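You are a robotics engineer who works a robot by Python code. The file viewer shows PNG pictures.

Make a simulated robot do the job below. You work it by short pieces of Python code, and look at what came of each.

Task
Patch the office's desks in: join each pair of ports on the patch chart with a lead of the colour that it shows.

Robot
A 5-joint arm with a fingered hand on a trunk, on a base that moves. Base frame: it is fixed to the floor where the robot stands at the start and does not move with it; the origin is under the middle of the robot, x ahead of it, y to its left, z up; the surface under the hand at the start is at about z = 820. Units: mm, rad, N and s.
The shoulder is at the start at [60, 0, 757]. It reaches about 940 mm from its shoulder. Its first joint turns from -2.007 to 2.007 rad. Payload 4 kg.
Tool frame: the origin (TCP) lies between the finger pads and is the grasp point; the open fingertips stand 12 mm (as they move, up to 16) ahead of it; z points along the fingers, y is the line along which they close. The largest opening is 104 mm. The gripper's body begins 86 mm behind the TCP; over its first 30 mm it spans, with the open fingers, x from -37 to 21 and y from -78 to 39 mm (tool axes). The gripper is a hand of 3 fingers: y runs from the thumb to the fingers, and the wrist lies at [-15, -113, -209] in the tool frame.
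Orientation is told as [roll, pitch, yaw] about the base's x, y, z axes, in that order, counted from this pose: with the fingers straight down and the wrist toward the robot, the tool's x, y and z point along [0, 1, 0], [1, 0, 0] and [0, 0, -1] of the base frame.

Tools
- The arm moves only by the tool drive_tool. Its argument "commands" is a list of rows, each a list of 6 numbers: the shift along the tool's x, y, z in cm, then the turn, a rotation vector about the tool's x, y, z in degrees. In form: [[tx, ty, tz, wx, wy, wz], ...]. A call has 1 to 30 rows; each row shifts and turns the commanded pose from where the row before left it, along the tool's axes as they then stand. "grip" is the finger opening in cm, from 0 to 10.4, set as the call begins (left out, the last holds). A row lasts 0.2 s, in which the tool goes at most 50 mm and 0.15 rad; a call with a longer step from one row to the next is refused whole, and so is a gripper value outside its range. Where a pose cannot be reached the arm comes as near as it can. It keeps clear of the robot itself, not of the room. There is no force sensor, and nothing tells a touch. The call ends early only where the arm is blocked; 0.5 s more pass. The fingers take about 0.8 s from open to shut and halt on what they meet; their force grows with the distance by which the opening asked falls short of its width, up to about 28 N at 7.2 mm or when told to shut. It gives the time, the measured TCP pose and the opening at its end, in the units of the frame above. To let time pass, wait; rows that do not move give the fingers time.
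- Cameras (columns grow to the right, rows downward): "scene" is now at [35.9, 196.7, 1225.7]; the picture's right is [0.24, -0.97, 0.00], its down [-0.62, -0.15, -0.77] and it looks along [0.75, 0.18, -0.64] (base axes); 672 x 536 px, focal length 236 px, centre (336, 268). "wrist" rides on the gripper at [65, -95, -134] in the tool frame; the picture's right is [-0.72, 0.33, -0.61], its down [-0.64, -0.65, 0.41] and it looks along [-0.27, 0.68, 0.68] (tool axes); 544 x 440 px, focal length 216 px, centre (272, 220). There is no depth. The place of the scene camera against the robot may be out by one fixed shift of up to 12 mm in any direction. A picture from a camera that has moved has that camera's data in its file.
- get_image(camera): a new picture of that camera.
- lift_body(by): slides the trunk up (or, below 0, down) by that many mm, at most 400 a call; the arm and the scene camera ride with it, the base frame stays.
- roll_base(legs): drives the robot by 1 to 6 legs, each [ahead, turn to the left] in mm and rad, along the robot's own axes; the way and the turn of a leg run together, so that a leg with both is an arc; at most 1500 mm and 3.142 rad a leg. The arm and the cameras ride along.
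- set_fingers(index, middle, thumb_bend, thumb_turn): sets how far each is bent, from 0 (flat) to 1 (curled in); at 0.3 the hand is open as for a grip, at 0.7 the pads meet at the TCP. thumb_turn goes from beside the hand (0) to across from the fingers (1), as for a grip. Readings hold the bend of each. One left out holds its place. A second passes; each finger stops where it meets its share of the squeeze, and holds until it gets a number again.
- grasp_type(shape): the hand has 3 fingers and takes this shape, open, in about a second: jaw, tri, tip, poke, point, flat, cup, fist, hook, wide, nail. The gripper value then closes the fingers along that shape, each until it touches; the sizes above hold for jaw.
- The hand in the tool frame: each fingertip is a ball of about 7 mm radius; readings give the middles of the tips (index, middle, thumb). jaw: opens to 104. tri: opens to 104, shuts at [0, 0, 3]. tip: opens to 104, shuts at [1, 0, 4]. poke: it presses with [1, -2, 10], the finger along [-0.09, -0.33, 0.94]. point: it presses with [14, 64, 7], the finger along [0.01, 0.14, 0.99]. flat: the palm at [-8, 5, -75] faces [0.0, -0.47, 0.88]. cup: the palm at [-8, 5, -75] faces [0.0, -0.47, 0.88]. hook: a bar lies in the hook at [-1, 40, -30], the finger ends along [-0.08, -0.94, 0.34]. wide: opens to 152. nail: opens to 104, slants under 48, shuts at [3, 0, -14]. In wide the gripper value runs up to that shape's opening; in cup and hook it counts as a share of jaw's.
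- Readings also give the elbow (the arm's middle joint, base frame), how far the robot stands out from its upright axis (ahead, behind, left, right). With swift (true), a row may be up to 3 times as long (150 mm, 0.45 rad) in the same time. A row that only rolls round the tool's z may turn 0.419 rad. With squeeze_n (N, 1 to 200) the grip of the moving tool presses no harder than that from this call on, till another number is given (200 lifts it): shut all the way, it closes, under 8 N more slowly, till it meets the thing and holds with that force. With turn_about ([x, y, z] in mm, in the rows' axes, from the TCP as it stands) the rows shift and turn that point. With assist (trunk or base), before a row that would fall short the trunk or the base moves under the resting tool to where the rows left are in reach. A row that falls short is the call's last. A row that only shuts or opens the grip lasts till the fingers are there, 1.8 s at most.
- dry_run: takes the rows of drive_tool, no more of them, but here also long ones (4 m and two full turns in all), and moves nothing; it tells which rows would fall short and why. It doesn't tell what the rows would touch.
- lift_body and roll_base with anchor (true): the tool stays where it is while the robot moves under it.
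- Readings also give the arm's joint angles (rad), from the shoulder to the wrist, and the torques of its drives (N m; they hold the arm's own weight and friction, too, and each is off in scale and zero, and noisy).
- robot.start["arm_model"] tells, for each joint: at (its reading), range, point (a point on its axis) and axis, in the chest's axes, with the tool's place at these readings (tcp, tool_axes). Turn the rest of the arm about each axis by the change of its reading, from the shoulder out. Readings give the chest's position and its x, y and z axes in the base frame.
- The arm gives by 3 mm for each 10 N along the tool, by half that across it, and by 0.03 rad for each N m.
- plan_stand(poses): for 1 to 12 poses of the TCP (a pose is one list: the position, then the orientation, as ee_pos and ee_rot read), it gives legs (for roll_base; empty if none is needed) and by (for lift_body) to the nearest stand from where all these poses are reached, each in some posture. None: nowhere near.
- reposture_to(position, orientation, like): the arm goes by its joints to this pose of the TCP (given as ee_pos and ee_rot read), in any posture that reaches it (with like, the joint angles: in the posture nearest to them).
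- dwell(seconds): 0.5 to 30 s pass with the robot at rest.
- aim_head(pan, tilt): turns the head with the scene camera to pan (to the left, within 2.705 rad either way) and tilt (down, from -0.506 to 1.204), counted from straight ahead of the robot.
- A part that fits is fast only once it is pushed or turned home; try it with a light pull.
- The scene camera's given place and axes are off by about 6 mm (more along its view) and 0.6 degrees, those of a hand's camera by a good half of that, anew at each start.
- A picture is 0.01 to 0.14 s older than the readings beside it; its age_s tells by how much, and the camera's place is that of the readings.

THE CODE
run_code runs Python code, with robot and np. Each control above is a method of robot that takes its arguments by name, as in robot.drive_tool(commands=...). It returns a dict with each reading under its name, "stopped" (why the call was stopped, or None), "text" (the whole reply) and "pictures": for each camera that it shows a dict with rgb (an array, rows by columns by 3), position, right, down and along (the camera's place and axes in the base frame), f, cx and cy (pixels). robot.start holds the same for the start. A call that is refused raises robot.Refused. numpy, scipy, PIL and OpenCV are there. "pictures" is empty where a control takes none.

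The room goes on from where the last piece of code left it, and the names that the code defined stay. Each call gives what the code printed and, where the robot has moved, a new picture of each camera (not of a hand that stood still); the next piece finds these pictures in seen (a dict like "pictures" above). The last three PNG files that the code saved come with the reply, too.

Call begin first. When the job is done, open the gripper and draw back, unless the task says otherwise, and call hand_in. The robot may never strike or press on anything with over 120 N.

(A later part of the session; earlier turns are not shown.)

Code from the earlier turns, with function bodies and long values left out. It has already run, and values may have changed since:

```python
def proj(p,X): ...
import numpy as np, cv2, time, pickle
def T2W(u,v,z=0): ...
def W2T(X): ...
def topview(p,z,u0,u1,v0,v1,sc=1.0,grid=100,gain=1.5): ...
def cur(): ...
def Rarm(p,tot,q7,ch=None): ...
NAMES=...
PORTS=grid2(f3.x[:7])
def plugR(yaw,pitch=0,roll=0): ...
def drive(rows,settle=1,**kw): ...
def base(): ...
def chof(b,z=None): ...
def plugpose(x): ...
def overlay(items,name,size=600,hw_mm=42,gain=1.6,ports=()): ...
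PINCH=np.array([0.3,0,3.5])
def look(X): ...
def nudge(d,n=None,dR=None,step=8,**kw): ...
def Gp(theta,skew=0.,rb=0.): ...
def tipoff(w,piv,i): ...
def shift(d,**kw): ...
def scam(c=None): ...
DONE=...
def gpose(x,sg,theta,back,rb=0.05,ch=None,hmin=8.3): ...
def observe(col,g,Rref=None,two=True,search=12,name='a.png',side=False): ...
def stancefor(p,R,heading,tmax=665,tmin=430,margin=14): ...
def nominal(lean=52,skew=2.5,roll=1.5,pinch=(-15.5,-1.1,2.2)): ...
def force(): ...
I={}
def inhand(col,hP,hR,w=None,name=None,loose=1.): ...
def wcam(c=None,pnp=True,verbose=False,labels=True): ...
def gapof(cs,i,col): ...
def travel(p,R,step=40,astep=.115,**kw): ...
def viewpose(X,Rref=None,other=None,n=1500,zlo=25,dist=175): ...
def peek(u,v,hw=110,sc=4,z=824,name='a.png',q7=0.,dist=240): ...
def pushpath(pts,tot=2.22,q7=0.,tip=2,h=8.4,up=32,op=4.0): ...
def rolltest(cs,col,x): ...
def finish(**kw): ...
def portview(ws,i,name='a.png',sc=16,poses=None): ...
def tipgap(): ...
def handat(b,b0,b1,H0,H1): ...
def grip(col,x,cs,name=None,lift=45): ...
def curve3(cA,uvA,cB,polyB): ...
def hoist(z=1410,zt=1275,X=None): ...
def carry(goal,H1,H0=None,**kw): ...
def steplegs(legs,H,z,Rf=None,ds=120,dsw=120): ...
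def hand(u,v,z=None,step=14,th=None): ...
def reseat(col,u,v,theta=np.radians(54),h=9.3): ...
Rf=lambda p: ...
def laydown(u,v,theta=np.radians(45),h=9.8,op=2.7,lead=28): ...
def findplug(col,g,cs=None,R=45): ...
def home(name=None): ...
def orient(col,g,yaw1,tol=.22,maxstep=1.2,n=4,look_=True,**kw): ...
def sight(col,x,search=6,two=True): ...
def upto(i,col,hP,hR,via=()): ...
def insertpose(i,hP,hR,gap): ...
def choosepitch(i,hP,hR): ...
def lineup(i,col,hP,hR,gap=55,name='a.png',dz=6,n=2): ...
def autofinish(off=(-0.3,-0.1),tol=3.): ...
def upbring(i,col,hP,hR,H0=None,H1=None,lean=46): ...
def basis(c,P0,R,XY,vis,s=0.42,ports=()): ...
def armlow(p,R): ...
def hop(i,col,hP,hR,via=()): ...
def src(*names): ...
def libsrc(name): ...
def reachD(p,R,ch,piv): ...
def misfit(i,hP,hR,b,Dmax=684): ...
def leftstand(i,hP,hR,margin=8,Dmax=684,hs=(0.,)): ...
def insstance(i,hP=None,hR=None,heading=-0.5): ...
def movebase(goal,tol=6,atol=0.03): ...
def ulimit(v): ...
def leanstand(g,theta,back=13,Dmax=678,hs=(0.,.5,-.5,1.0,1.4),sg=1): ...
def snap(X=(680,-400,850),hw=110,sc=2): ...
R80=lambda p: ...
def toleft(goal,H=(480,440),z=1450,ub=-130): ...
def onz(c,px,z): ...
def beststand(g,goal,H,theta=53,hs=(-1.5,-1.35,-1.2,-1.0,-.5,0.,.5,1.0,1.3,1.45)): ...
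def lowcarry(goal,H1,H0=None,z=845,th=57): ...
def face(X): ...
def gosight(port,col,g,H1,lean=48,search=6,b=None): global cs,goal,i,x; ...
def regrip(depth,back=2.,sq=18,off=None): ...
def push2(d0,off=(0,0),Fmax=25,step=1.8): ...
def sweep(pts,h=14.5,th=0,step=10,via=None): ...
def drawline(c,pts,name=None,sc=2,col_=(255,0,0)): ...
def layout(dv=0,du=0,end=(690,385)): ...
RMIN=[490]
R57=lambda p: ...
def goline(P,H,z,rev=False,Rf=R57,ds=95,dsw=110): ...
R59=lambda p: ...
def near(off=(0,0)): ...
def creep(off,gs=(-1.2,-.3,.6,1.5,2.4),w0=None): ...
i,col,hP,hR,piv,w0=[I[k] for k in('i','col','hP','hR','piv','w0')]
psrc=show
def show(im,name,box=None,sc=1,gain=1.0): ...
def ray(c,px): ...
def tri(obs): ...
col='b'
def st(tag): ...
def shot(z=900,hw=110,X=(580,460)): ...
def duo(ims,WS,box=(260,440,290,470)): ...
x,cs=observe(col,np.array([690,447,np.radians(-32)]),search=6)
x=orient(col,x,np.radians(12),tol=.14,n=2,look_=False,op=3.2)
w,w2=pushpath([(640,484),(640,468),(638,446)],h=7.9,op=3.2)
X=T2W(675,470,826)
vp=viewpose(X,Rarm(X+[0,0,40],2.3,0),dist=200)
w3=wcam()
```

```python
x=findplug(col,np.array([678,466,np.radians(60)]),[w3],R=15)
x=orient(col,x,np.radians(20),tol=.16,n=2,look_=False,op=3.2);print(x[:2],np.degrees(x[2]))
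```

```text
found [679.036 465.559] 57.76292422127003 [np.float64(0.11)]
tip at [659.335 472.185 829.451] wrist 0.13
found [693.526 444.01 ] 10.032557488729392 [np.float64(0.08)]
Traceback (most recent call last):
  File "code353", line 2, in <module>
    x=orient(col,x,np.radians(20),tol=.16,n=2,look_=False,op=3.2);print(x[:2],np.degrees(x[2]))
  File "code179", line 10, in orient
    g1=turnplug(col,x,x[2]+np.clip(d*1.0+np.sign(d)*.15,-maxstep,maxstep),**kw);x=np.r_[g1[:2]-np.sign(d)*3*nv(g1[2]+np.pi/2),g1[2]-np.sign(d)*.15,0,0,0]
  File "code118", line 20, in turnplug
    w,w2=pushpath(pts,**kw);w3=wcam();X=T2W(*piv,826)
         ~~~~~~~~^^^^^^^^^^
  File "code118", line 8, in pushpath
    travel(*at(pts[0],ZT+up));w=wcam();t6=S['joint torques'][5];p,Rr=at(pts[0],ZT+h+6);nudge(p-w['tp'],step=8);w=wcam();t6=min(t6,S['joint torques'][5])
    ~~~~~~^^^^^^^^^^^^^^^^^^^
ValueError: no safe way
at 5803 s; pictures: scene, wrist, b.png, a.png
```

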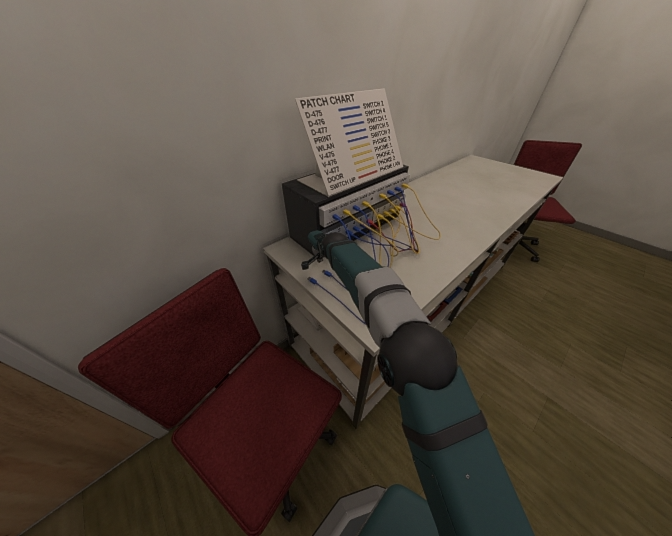

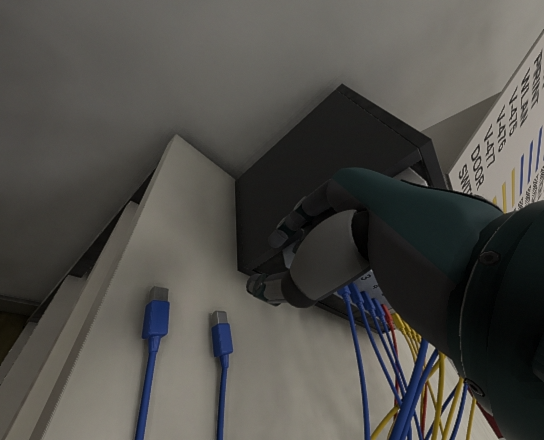

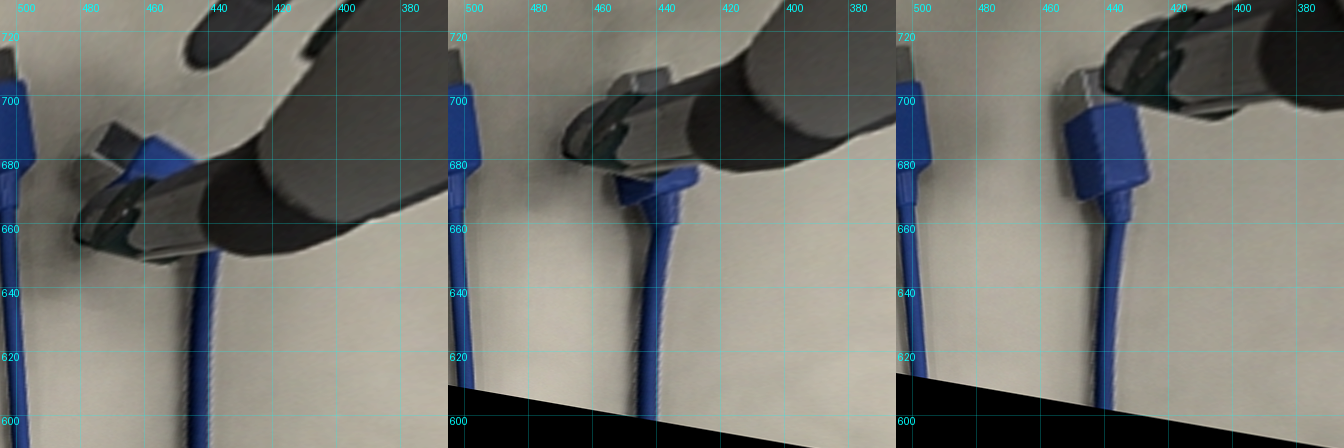

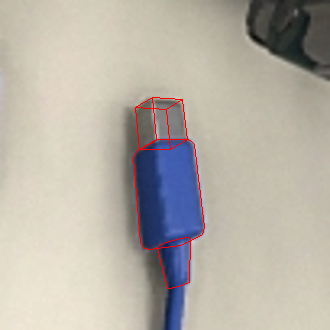

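```python
x=np.array([693.5,444,np.radians(10),0,0,0])
g_=insstance(NAMES.index('S1'),*nominal(50,0));print(g_)
P0,Rp=plugpose(x);R=Rp@Gp(np.radians(53),.0,.015);p=P0-15*Rp[:,0]-R@PINCH
for h in (-1.5,-1.0,-.5,0.,.3): print(h,stancefor(p,R,h,tmax=680,margin=8))
for b in (g_,):
    print('skew from goal',np.degrees(gpose(x,1,np.radians(53),15,0.,ch=chof(b))[2]))
```

```text
[  9.    947.023   0.   ]
-1.5 [-25.    918.752  -1.5  ]
-1.0 [-30.    893.952  -1.   ]
-0.5 [ 15.    828.768  -0.5  ]
0.0 [ 15.   795.11   0.  ]
0.3 [ 15.    779.164   0.3  ]
skew from goal -9.249972146866845
at 5803 s; pictures: none, as the robot has not moved
```

```python
nudge([0,0,60],step=15)
RMIN[0]=430
gosight('S1','b',x,(675,445),lean=50);print(base())
```

```text
goal [  9.    947.023   0.   ]
[-35.   897.28  -1.  ] [[-50.0, 0.0], [0.0, 1.11], [71.43, 0.0], [0.0, -0.11]]
plug [694.2 443.3] yaw 9.5 lift 0.4 pitch -0.2 roll 2.1 rms 0.09
[(np.float64(0.088), 2), (np.float64(0.109), 111), (np.float64(0.11), 2), (np.float64(0.195), 39)]
[694.2 443.3] yaw 9.5 lift 0.4 pitch -0.2 roll 2.1 skew -0.5
[-33.897 895.611  -1.   ]
at 5822 s; pictures: scene, wrist, a.png
```

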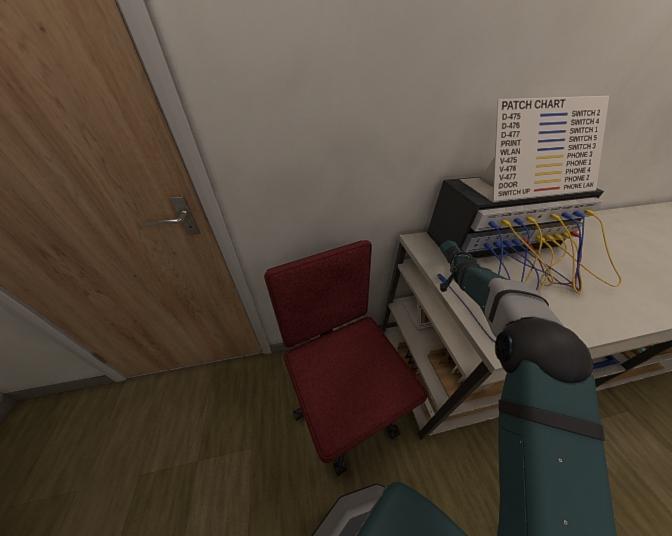

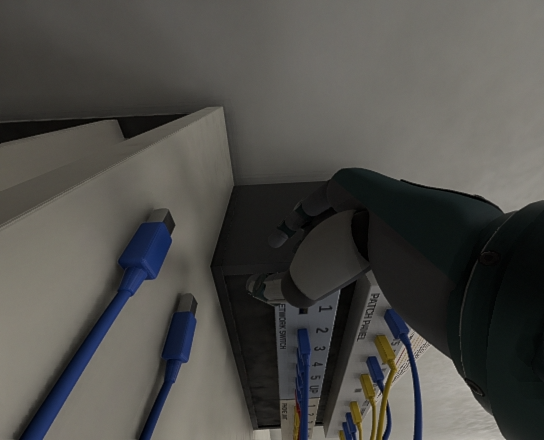

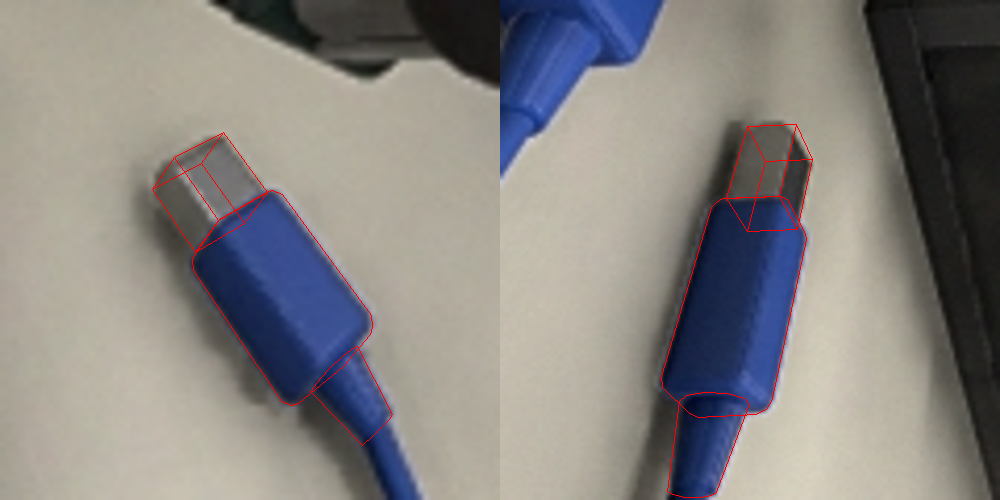

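```python
hP,hR=grip(col,x,cs,lift=14); print(tipgap(), W2T(cur()[0]), base())
```

```text
skew -0.5 q [-0.414  0.915  1.363 -0.178  1.172]
before closing: pinch [-15.39   0.18   2.43] skew -1.0 roll 0.5 lean 52.8 wrist 0.92
opening 13.8 [[-0.3, 14.4, 4.9], [-0.6, -13.0, 1.6]]
in hand: pinch [-15.7    0.82   3.  ] skew -1.6 roll 0.3 lean 54.9 rms 12 | prior pinch [-15.42   1.24   2.43] skew 0.3 roll 0.5 lean 52.8
27.4 [678.062 440.212 846.1  ] [-33.936 894.85   -1.   ]
at 5837 s; pictures: scene, wrist, b.png
```

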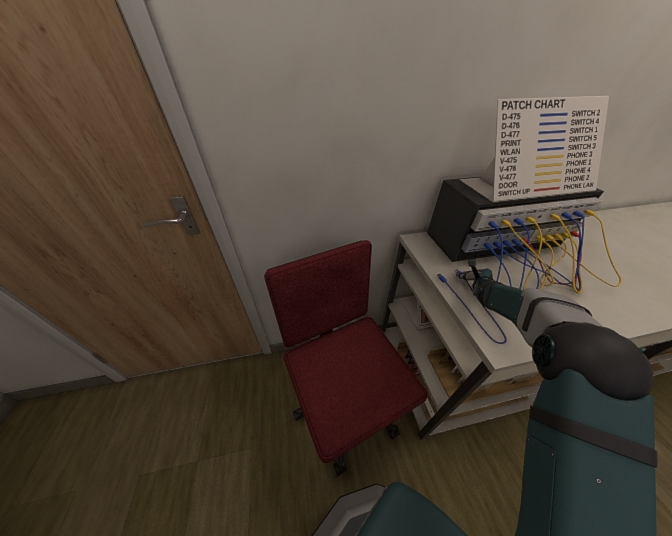

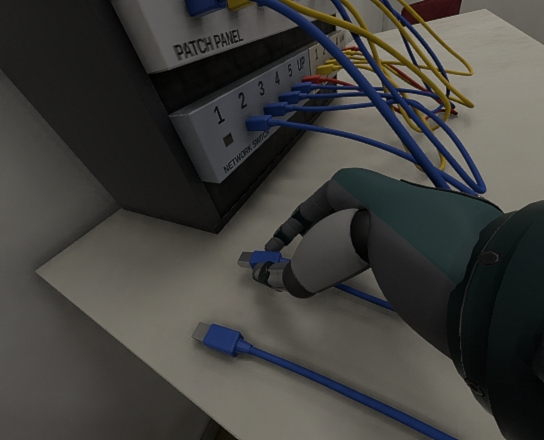

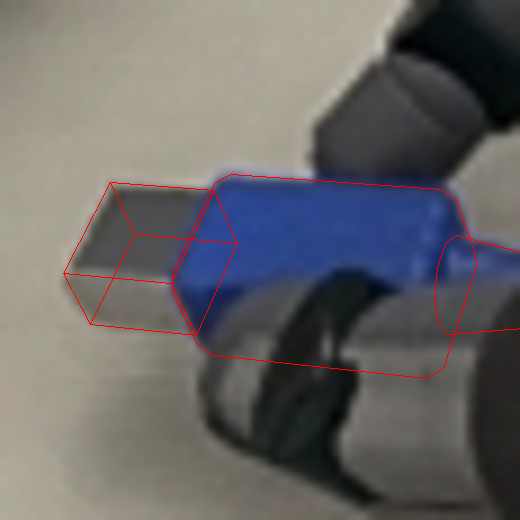

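```python
goal=insstance(i,*nominal(52,0));print(goal,insstance(i,hP,hR))
lowcarry(goal,(672,440),(675,440))
hand(680,435,905,step=10,th=57)
hP,hR,w=inhand(col,hP,hR,name='b.png');print(tipgap(),W2T(cur()[0]))
```

```text
[ 10.29  927.023   0.   ] [  9.    937.023   0.   ]
legs [[-50.0, 0.0], [0.0, 0.86], [71.79, 0.0], [0.0, 0.14]]
[ 10.264 925.981   0.001] 8.392483199739218
in hand: pinch [-16.33   0.43   2.9 ] skew -0.6 roll -1.1 lean 55.2 rms 16 | prior pinch [-15.41   0.84   2.43] skew 0.3 roll 0.5 lean 52.8
26.200000000000003 [680.87  435.942 904.9  ]
at 5862 s; pictures: scene, wrist, b.png
```

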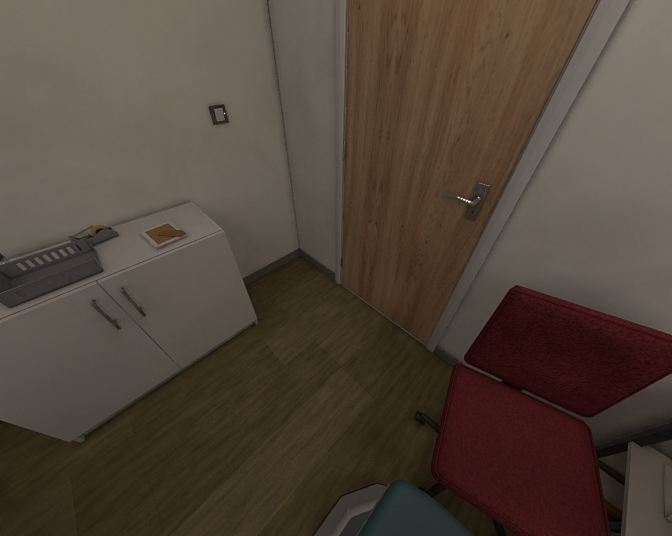

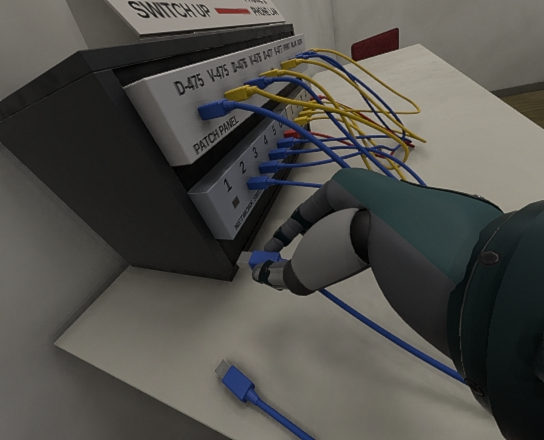

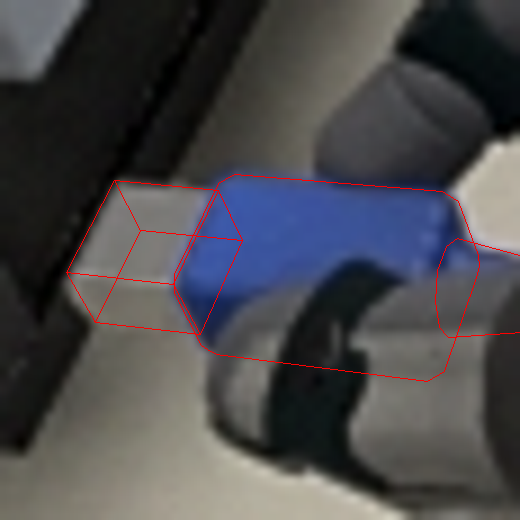

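```python
look(T2W(650,370,920));SH_=[];ims=[];WS=[]
hand(683,402,916,step=8,th=55);WS.append(wcam());print(tipgap())
hand(686,374,918,step=8,th=55);WS.append(wcam());print(tipgap())
show(np.hstack([w['rgb'][40:340,130:480] for w in WS]),'a.png',sc=2.3,gain=1.4)
c=scam();uv=proj(c,T2W(680,360,930));show(c,'b.png',box=(uv[0]-70,uv[1]-60,uv[0]+70,uv[1]+60),sc=6,gain=1.3)
```

```text
26.200000000000003
26.200000000000003
at 5867 s; pictures: scene, wrist, a.png, b.png
```

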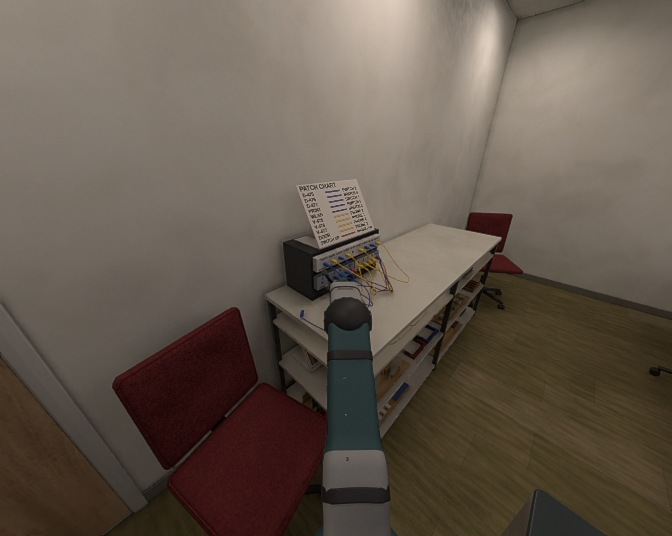

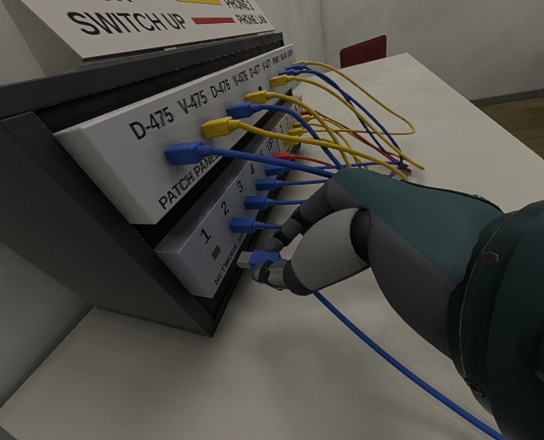

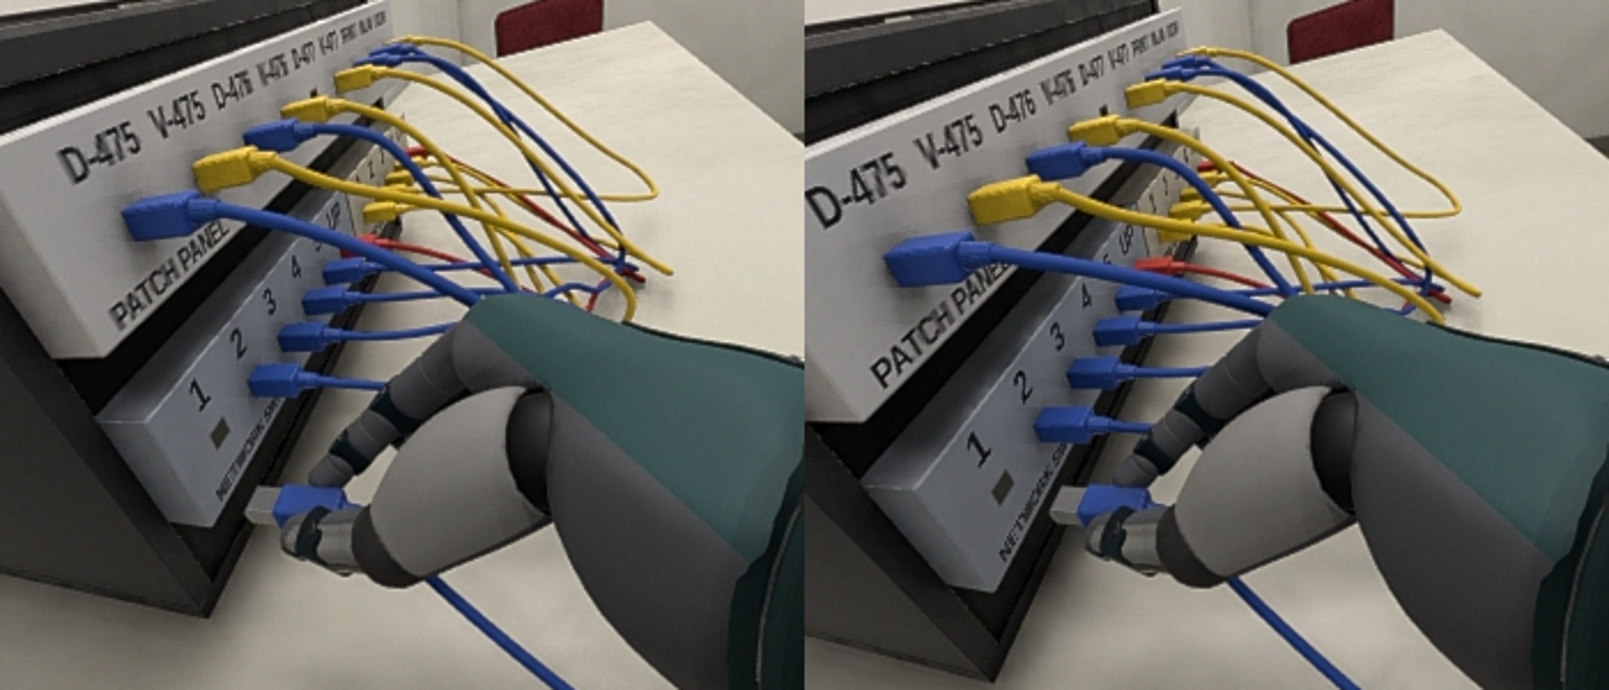

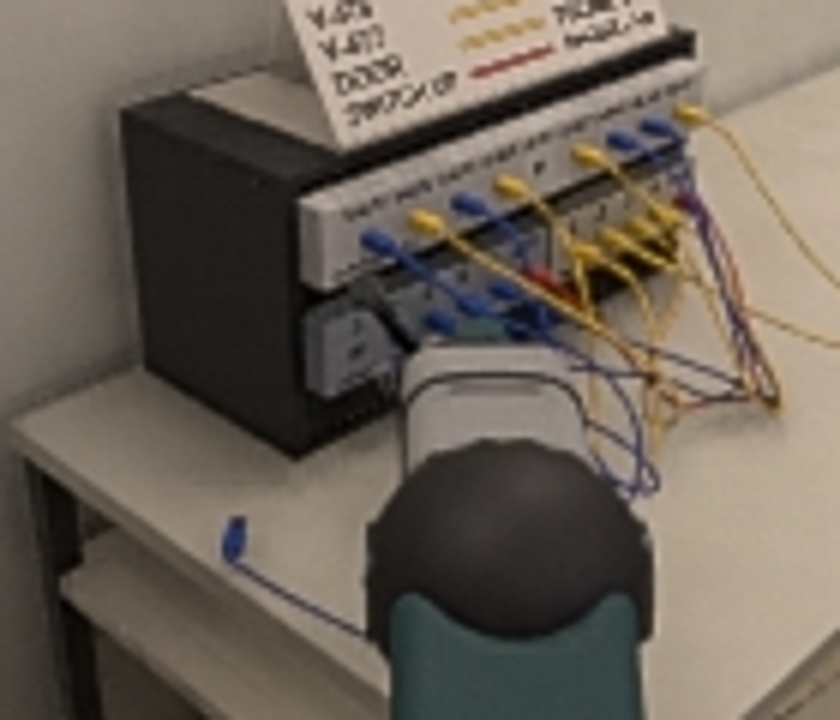

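```python
hP,hR,w=inhand(col,hP,hR);hP,hR=lineup(i,col,hP,hR,gap=28,dz=2);print(tipgap())
if I['misfit']<3: w=near((-0.3,0.3))
```

```text
in hand: pinch [-16.38   0.38   2.98] skew -0.8 roll -0.7 lean 54.2 rms 16 | prior pinch [-15.41   0.84   2.43] skew 0.3 roll 0.5 lean 52.8
in hand: pinch [-16.39   0.38   2.98] skew -0.7 roll -0.6 lean 54.4 rms 15 | prior pinch [-15.41   0.84   2.43] skew 0.3 roll 0.5 lean 52.8
misfit 0.01 roll,pitch(down),yaw [-0.1 -0.4 -0.2] (array([0.747, 1.032, 0.888, 0.136, 1.182]), True)
26.200000000000003
near fit: pinch [-16.4    0.37   3.09] skew -0.6 roll -0.9 lean 54.4 rms 21 tip moved [ 0.01 -0.07 -0.12]
[-2.185 -0.099  0.492] F 0.1 [-0.47  -0.439 -0.512]
at 5871 s; pictures: scene, wrist, b.png, a.png
```

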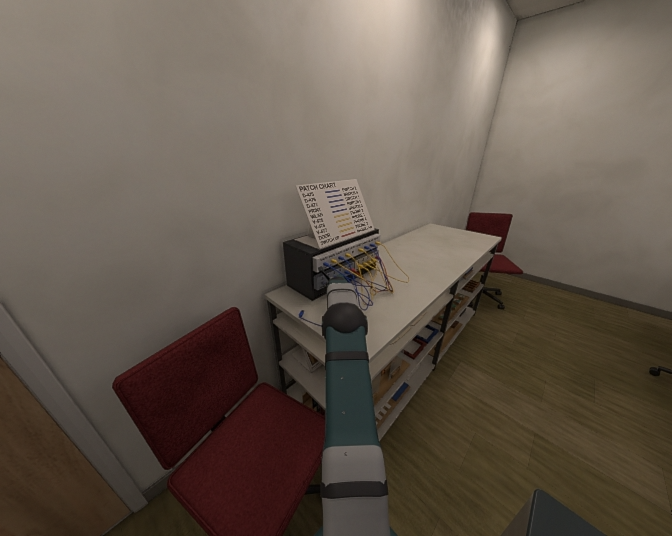

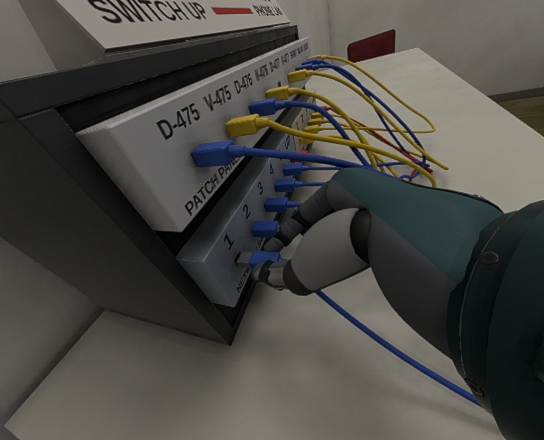

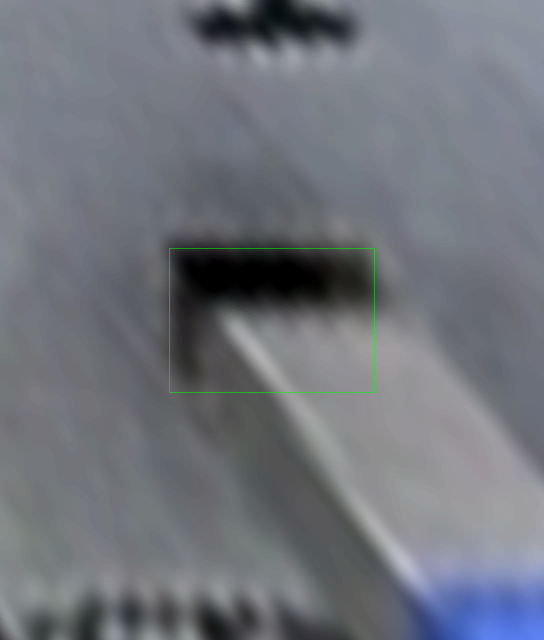

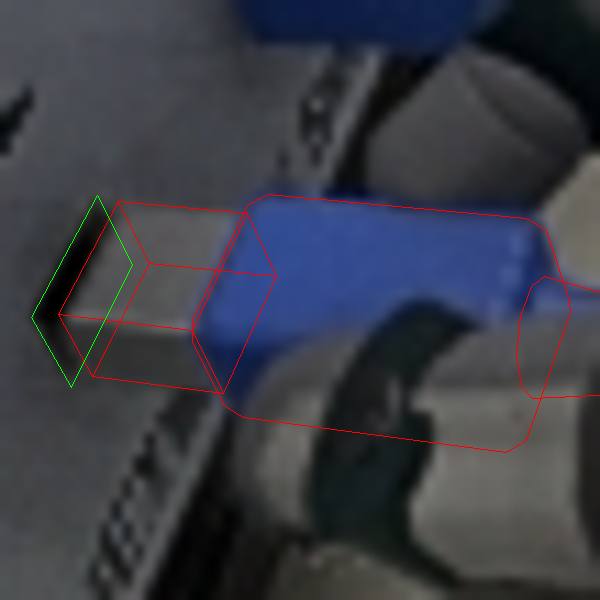

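```python
w=creep((-0.2,0.6),w0=w)
```

```text
[-0.91 -0.21  0.79] [-0.02  0.22 -0.52] depth -0.9 F -0.7
  [-0.54 -0.14  0.87] [-0.02  0.18 -0.39] depth -0.5 F -0.4
  [0.33 0.46 0.76] [ 0.1   0.12 -0.35] depth 0.2 F 0.2
  [1.54 0.15 0.75] [ 0.35  0.42 -1.07] depth 1.2 F 0.5
  [ 2.12 -0.39  0.33] [ 0.38  0.5  -0.98] depth 1.8 F 1.3
at 5877 s; pictures: scene, wrist, b.png
```

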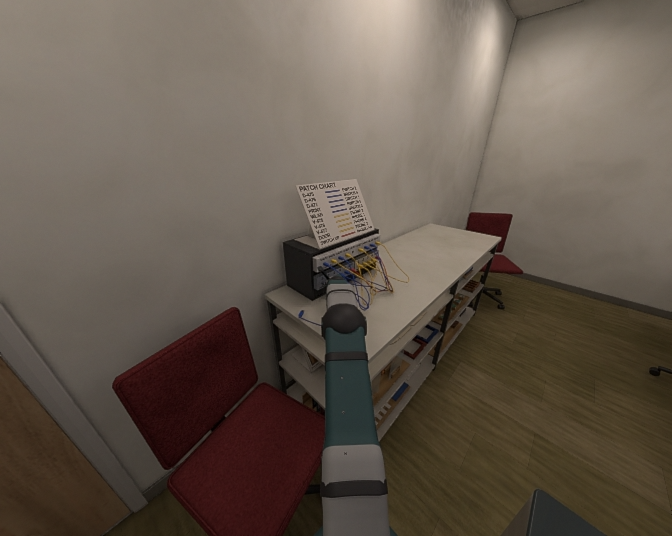

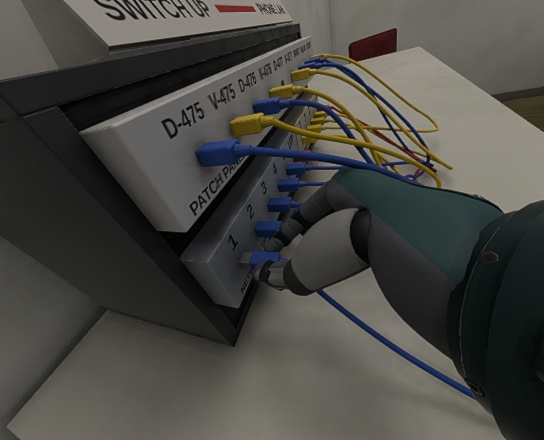

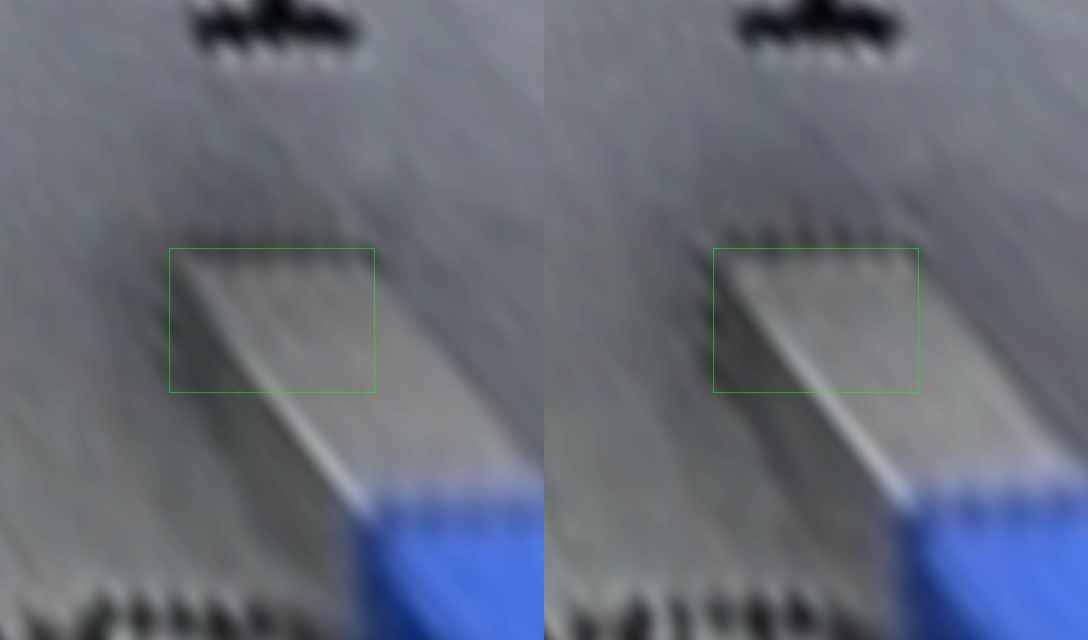

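```python
I['off']=np.array([-0.2,0.4]);ok=home();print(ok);portview([I['w']],i,'b.png');psrc('letgo')
```

```text
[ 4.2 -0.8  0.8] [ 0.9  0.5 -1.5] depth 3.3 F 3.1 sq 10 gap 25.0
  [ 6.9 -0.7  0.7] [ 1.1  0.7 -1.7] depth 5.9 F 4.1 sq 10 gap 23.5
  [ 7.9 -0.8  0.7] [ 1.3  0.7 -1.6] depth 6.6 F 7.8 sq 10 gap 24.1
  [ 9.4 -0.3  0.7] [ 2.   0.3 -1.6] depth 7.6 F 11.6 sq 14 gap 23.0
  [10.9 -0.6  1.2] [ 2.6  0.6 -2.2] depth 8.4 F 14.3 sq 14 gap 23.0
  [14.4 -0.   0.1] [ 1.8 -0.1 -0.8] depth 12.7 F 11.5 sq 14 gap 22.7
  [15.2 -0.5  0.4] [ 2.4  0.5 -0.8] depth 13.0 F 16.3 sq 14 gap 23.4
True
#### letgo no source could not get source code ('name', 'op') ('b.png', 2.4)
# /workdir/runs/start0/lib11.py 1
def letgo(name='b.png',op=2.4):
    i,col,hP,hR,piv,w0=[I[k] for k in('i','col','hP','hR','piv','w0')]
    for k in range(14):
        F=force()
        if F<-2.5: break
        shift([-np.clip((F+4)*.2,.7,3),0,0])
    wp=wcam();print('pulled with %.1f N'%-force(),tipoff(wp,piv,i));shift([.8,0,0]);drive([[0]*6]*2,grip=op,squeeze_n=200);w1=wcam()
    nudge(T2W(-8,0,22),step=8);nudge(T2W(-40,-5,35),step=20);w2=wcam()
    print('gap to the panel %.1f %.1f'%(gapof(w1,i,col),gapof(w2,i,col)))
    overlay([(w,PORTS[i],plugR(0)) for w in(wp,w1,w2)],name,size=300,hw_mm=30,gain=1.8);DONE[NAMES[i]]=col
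at 5883 s; pictures: scene, wrist, b.png
```

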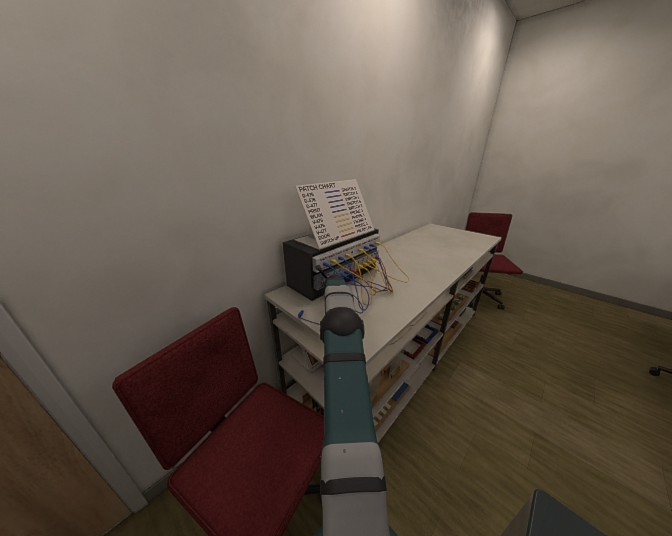

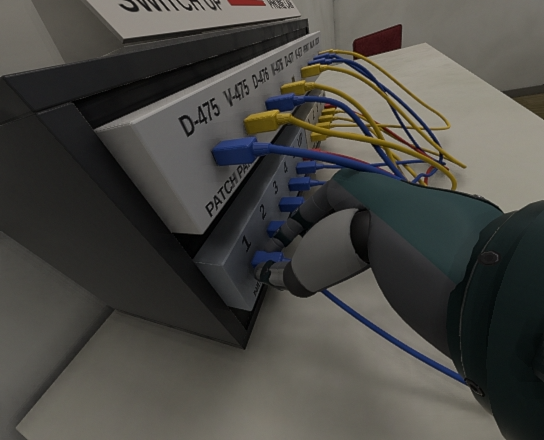

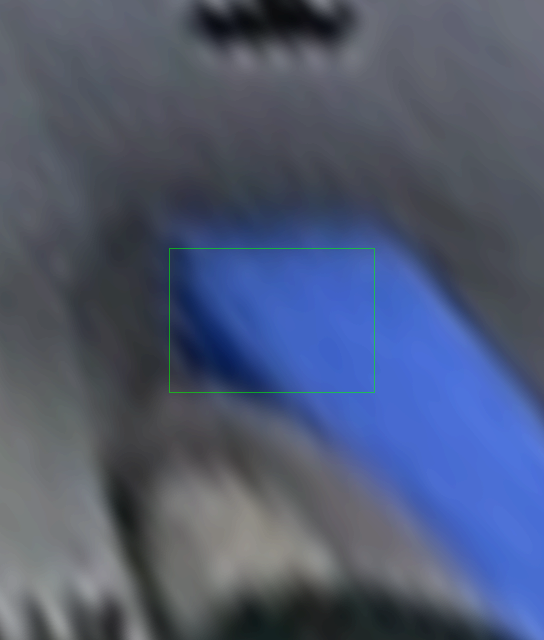

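```python
def letgo_left(name='b.png',op=2.4):
    i,col,hP,hR,piv,w0=[I[k] for k in('i','col','hP','hR','piv','w0')]
    for k in range(14):
        F=force()
        if F<-2.5: break
        shift([-np.clip((F+4)*.2,.7,3),0,0])
    wp=wcam();print('pulled with %.1f N'%-force(),tipoff(wp,piv,i));shift([.8,0,0]);drive([[0]*6]*2,grip=op,squeeze_n=200);w1=wcam()
    nudge(T2W(-10,0,21),step=7);nudge(T2W(-22,45,6),step=10);w2=wcam();nudge(T2W(-25,60,20),step=14)
    print('gap to the panel %.1f %.1f'%(gapof(w1,i,col),gapof(w2,i,col)))
    overlay([(w,PORTS[i],plugR(0)) for w in(wp,w1,w2)],name,size=300,hw_mm=30,gain=1.8);DONE[NAMES[i]]=col
letgo_left();print(W2T(cur()[0]))
hand(630,510,1010,step=16,th=50);w=wcam();topview(w,824,360,800,280,600,2.3,20,1.5).save('a.png')
```

```text
pulled with 4.9 N [11.739 -0.323 -0.973]
gap to the panel -0.9 -0.5
[666.442 471.96  964.8  ]
at 5898 s; pictures: scene, wrist, b.png, a.png
```

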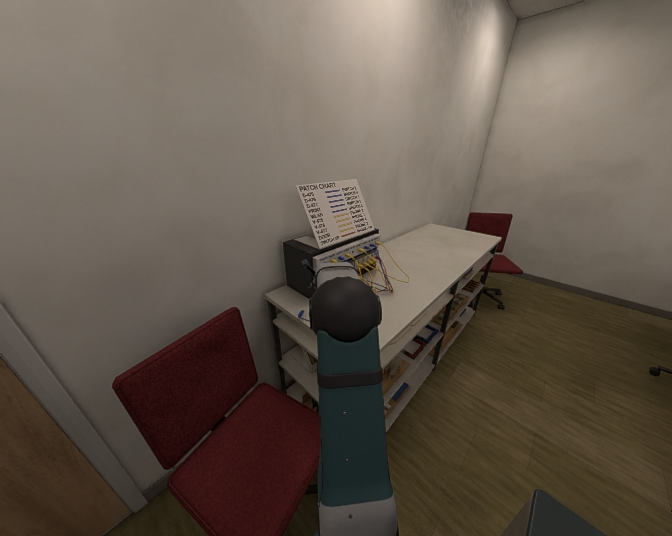

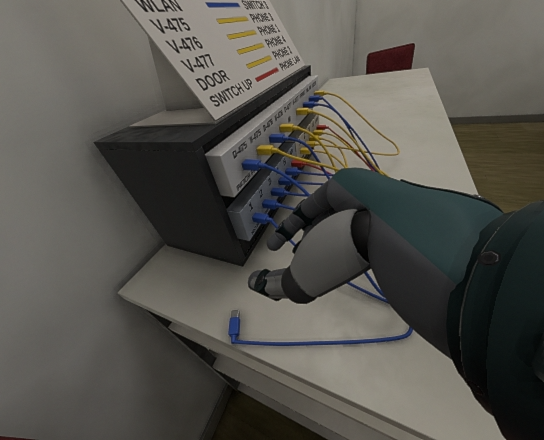

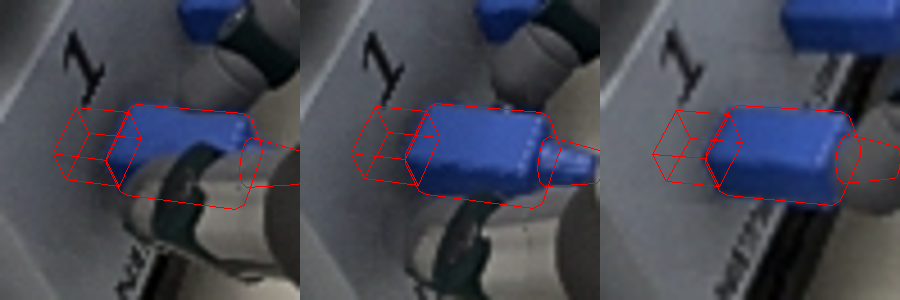

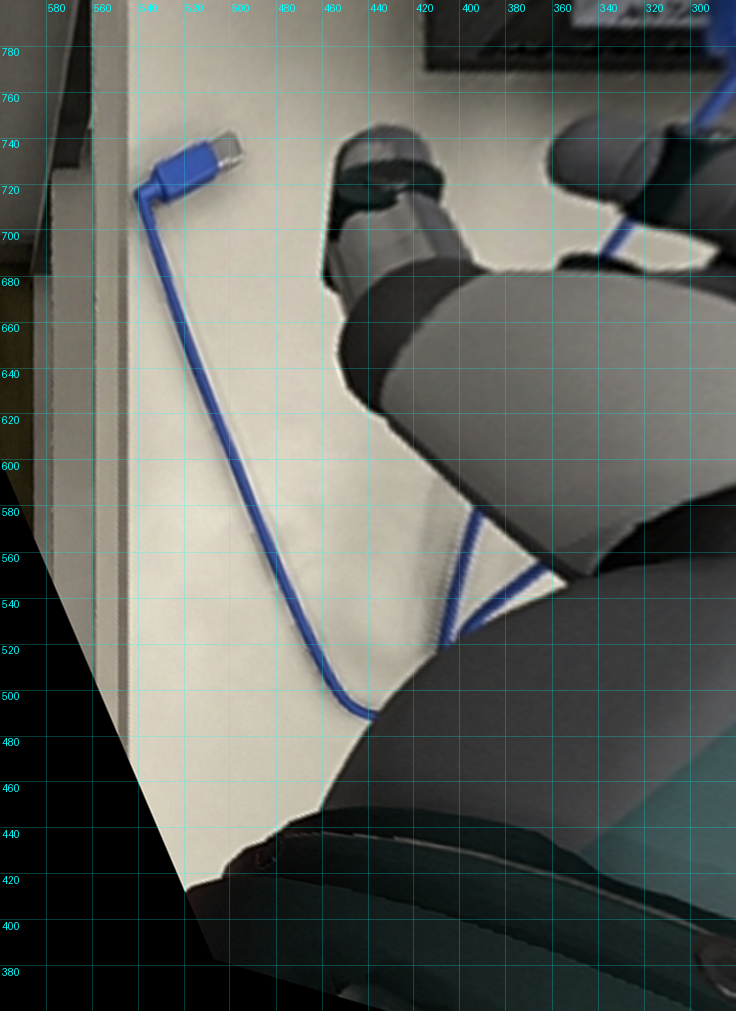

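```python
for n in ['rackdist','zoneclear','travel','goto']: psrc(n)
w=peek(620,450,hw=170,sc=3,name='a.png')
x=findplug(col,np.array([731,508,np.radians(-68)]),[w],R=12)
```

```text
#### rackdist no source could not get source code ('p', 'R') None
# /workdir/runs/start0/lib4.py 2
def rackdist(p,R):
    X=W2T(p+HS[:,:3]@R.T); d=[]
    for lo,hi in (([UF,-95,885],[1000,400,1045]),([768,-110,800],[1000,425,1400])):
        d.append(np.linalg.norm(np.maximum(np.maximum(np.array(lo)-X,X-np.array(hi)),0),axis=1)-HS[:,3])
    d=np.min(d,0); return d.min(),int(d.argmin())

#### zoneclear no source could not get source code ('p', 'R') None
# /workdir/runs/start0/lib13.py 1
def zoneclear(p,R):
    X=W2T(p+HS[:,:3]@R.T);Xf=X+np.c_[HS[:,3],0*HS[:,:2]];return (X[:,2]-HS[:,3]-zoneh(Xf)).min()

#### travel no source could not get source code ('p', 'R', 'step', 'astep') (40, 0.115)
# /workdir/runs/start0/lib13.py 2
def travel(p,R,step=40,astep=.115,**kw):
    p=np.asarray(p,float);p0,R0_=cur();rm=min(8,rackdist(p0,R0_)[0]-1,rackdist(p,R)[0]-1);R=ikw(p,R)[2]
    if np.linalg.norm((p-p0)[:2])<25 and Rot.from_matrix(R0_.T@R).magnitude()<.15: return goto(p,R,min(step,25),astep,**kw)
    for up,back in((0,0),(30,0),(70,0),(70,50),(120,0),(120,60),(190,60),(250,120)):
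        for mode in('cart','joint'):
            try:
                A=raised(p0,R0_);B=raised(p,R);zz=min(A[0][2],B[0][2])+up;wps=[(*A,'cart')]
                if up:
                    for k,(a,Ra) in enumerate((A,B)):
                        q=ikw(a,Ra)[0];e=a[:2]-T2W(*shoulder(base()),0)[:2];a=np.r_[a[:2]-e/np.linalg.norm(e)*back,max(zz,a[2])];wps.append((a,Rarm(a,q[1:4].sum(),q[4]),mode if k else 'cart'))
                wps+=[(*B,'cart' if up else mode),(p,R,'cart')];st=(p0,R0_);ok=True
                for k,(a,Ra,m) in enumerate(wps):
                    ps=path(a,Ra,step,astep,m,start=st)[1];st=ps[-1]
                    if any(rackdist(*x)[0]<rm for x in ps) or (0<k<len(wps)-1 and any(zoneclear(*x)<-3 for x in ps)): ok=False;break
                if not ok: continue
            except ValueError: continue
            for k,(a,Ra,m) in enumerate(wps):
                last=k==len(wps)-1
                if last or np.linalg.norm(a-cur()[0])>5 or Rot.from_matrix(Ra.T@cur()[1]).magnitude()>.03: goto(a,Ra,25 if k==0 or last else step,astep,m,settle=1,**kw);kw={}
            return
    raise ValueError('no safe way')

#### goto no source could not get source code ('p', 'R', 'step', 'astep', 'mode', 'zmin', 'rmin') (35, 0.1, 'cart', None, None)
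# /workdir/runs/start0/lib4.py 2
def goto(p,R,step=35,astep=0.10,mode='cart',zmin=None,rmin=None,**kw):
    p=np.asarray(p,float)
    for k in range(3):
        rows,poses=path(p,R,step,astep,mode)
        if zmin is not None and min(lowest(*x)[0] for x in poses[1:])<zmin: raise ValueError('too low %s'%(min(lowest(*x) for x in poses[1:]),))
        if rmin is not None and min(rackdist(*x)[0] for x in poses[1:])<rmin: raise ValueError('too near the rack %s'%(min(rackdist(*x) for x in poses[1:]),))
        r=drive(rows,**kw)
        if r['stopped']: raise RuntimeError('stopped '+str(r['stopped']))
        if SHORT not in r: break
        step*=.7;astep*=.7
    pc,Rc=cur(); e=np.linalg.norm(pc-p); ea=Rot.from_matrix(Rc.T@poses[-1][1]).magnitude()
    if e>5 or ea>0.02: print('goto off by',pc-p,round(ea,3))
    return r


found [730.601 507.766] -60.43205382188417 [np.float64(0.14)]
at 5903 s; pictures: scene, wrist, a.png
```

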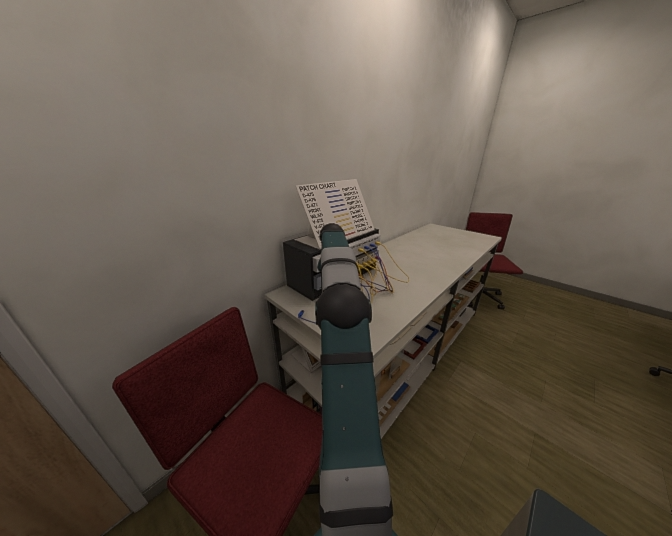

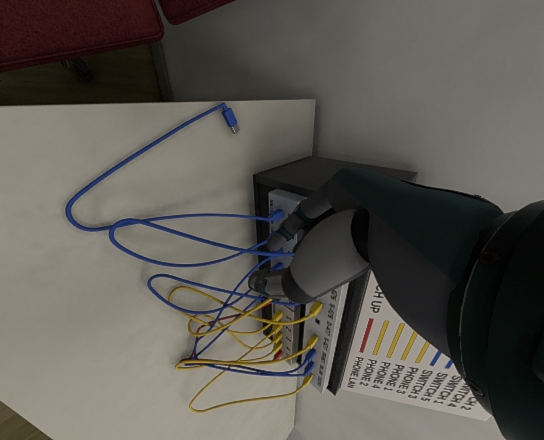

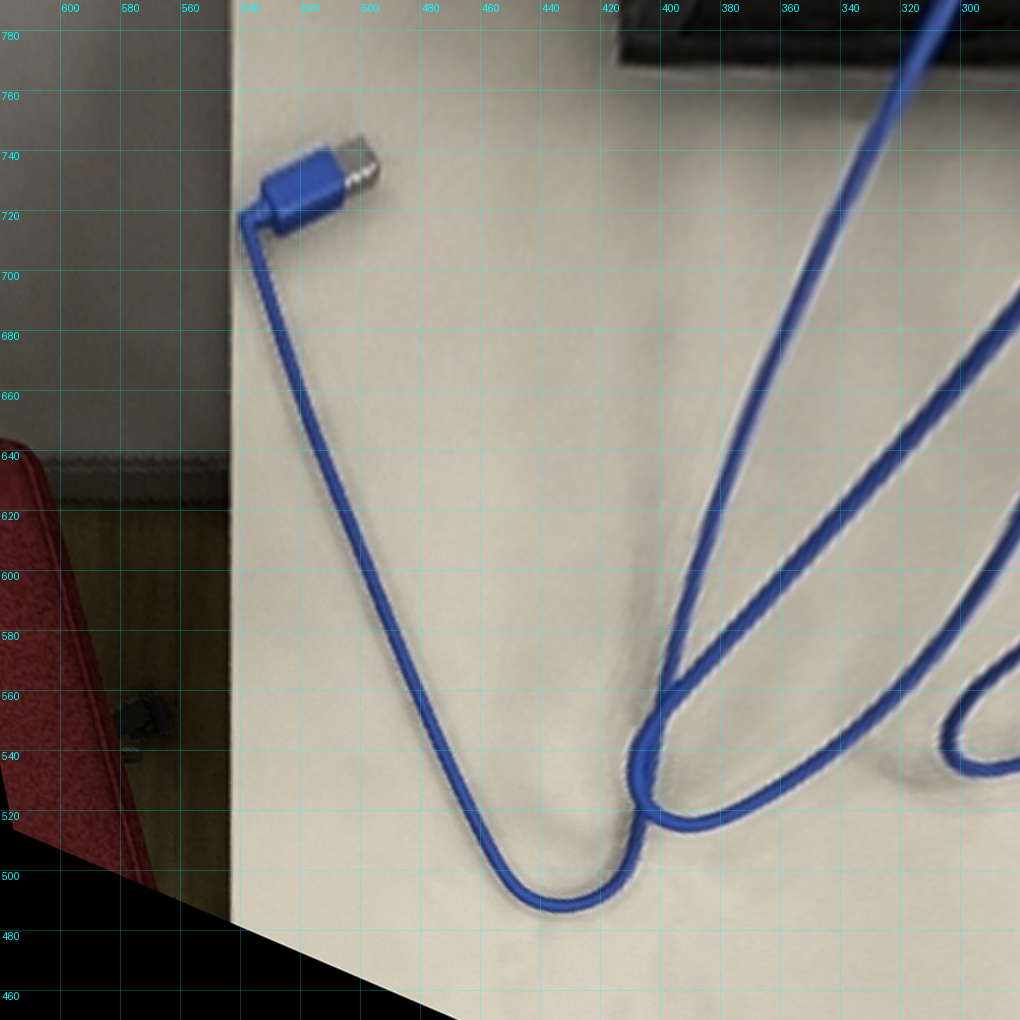

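```python
hand(560,520,1000,step=20,th=20)
w=sweep([(511,488),(508,445),(502,405),(499,385)],h=12.6,th=0,step=7,via=(511,488,900))
show(w,'b.png',gain=1.4,sc=1.5)
nudge(T2W(0,14,2),step=6);nudge(T2W(-10,50,45),step=12)
w=peek(620,450,hw=170,sc=3,name='a.png')
```

```text
at 5925 s; pictures: scene, wrist, b.png, a.png
```

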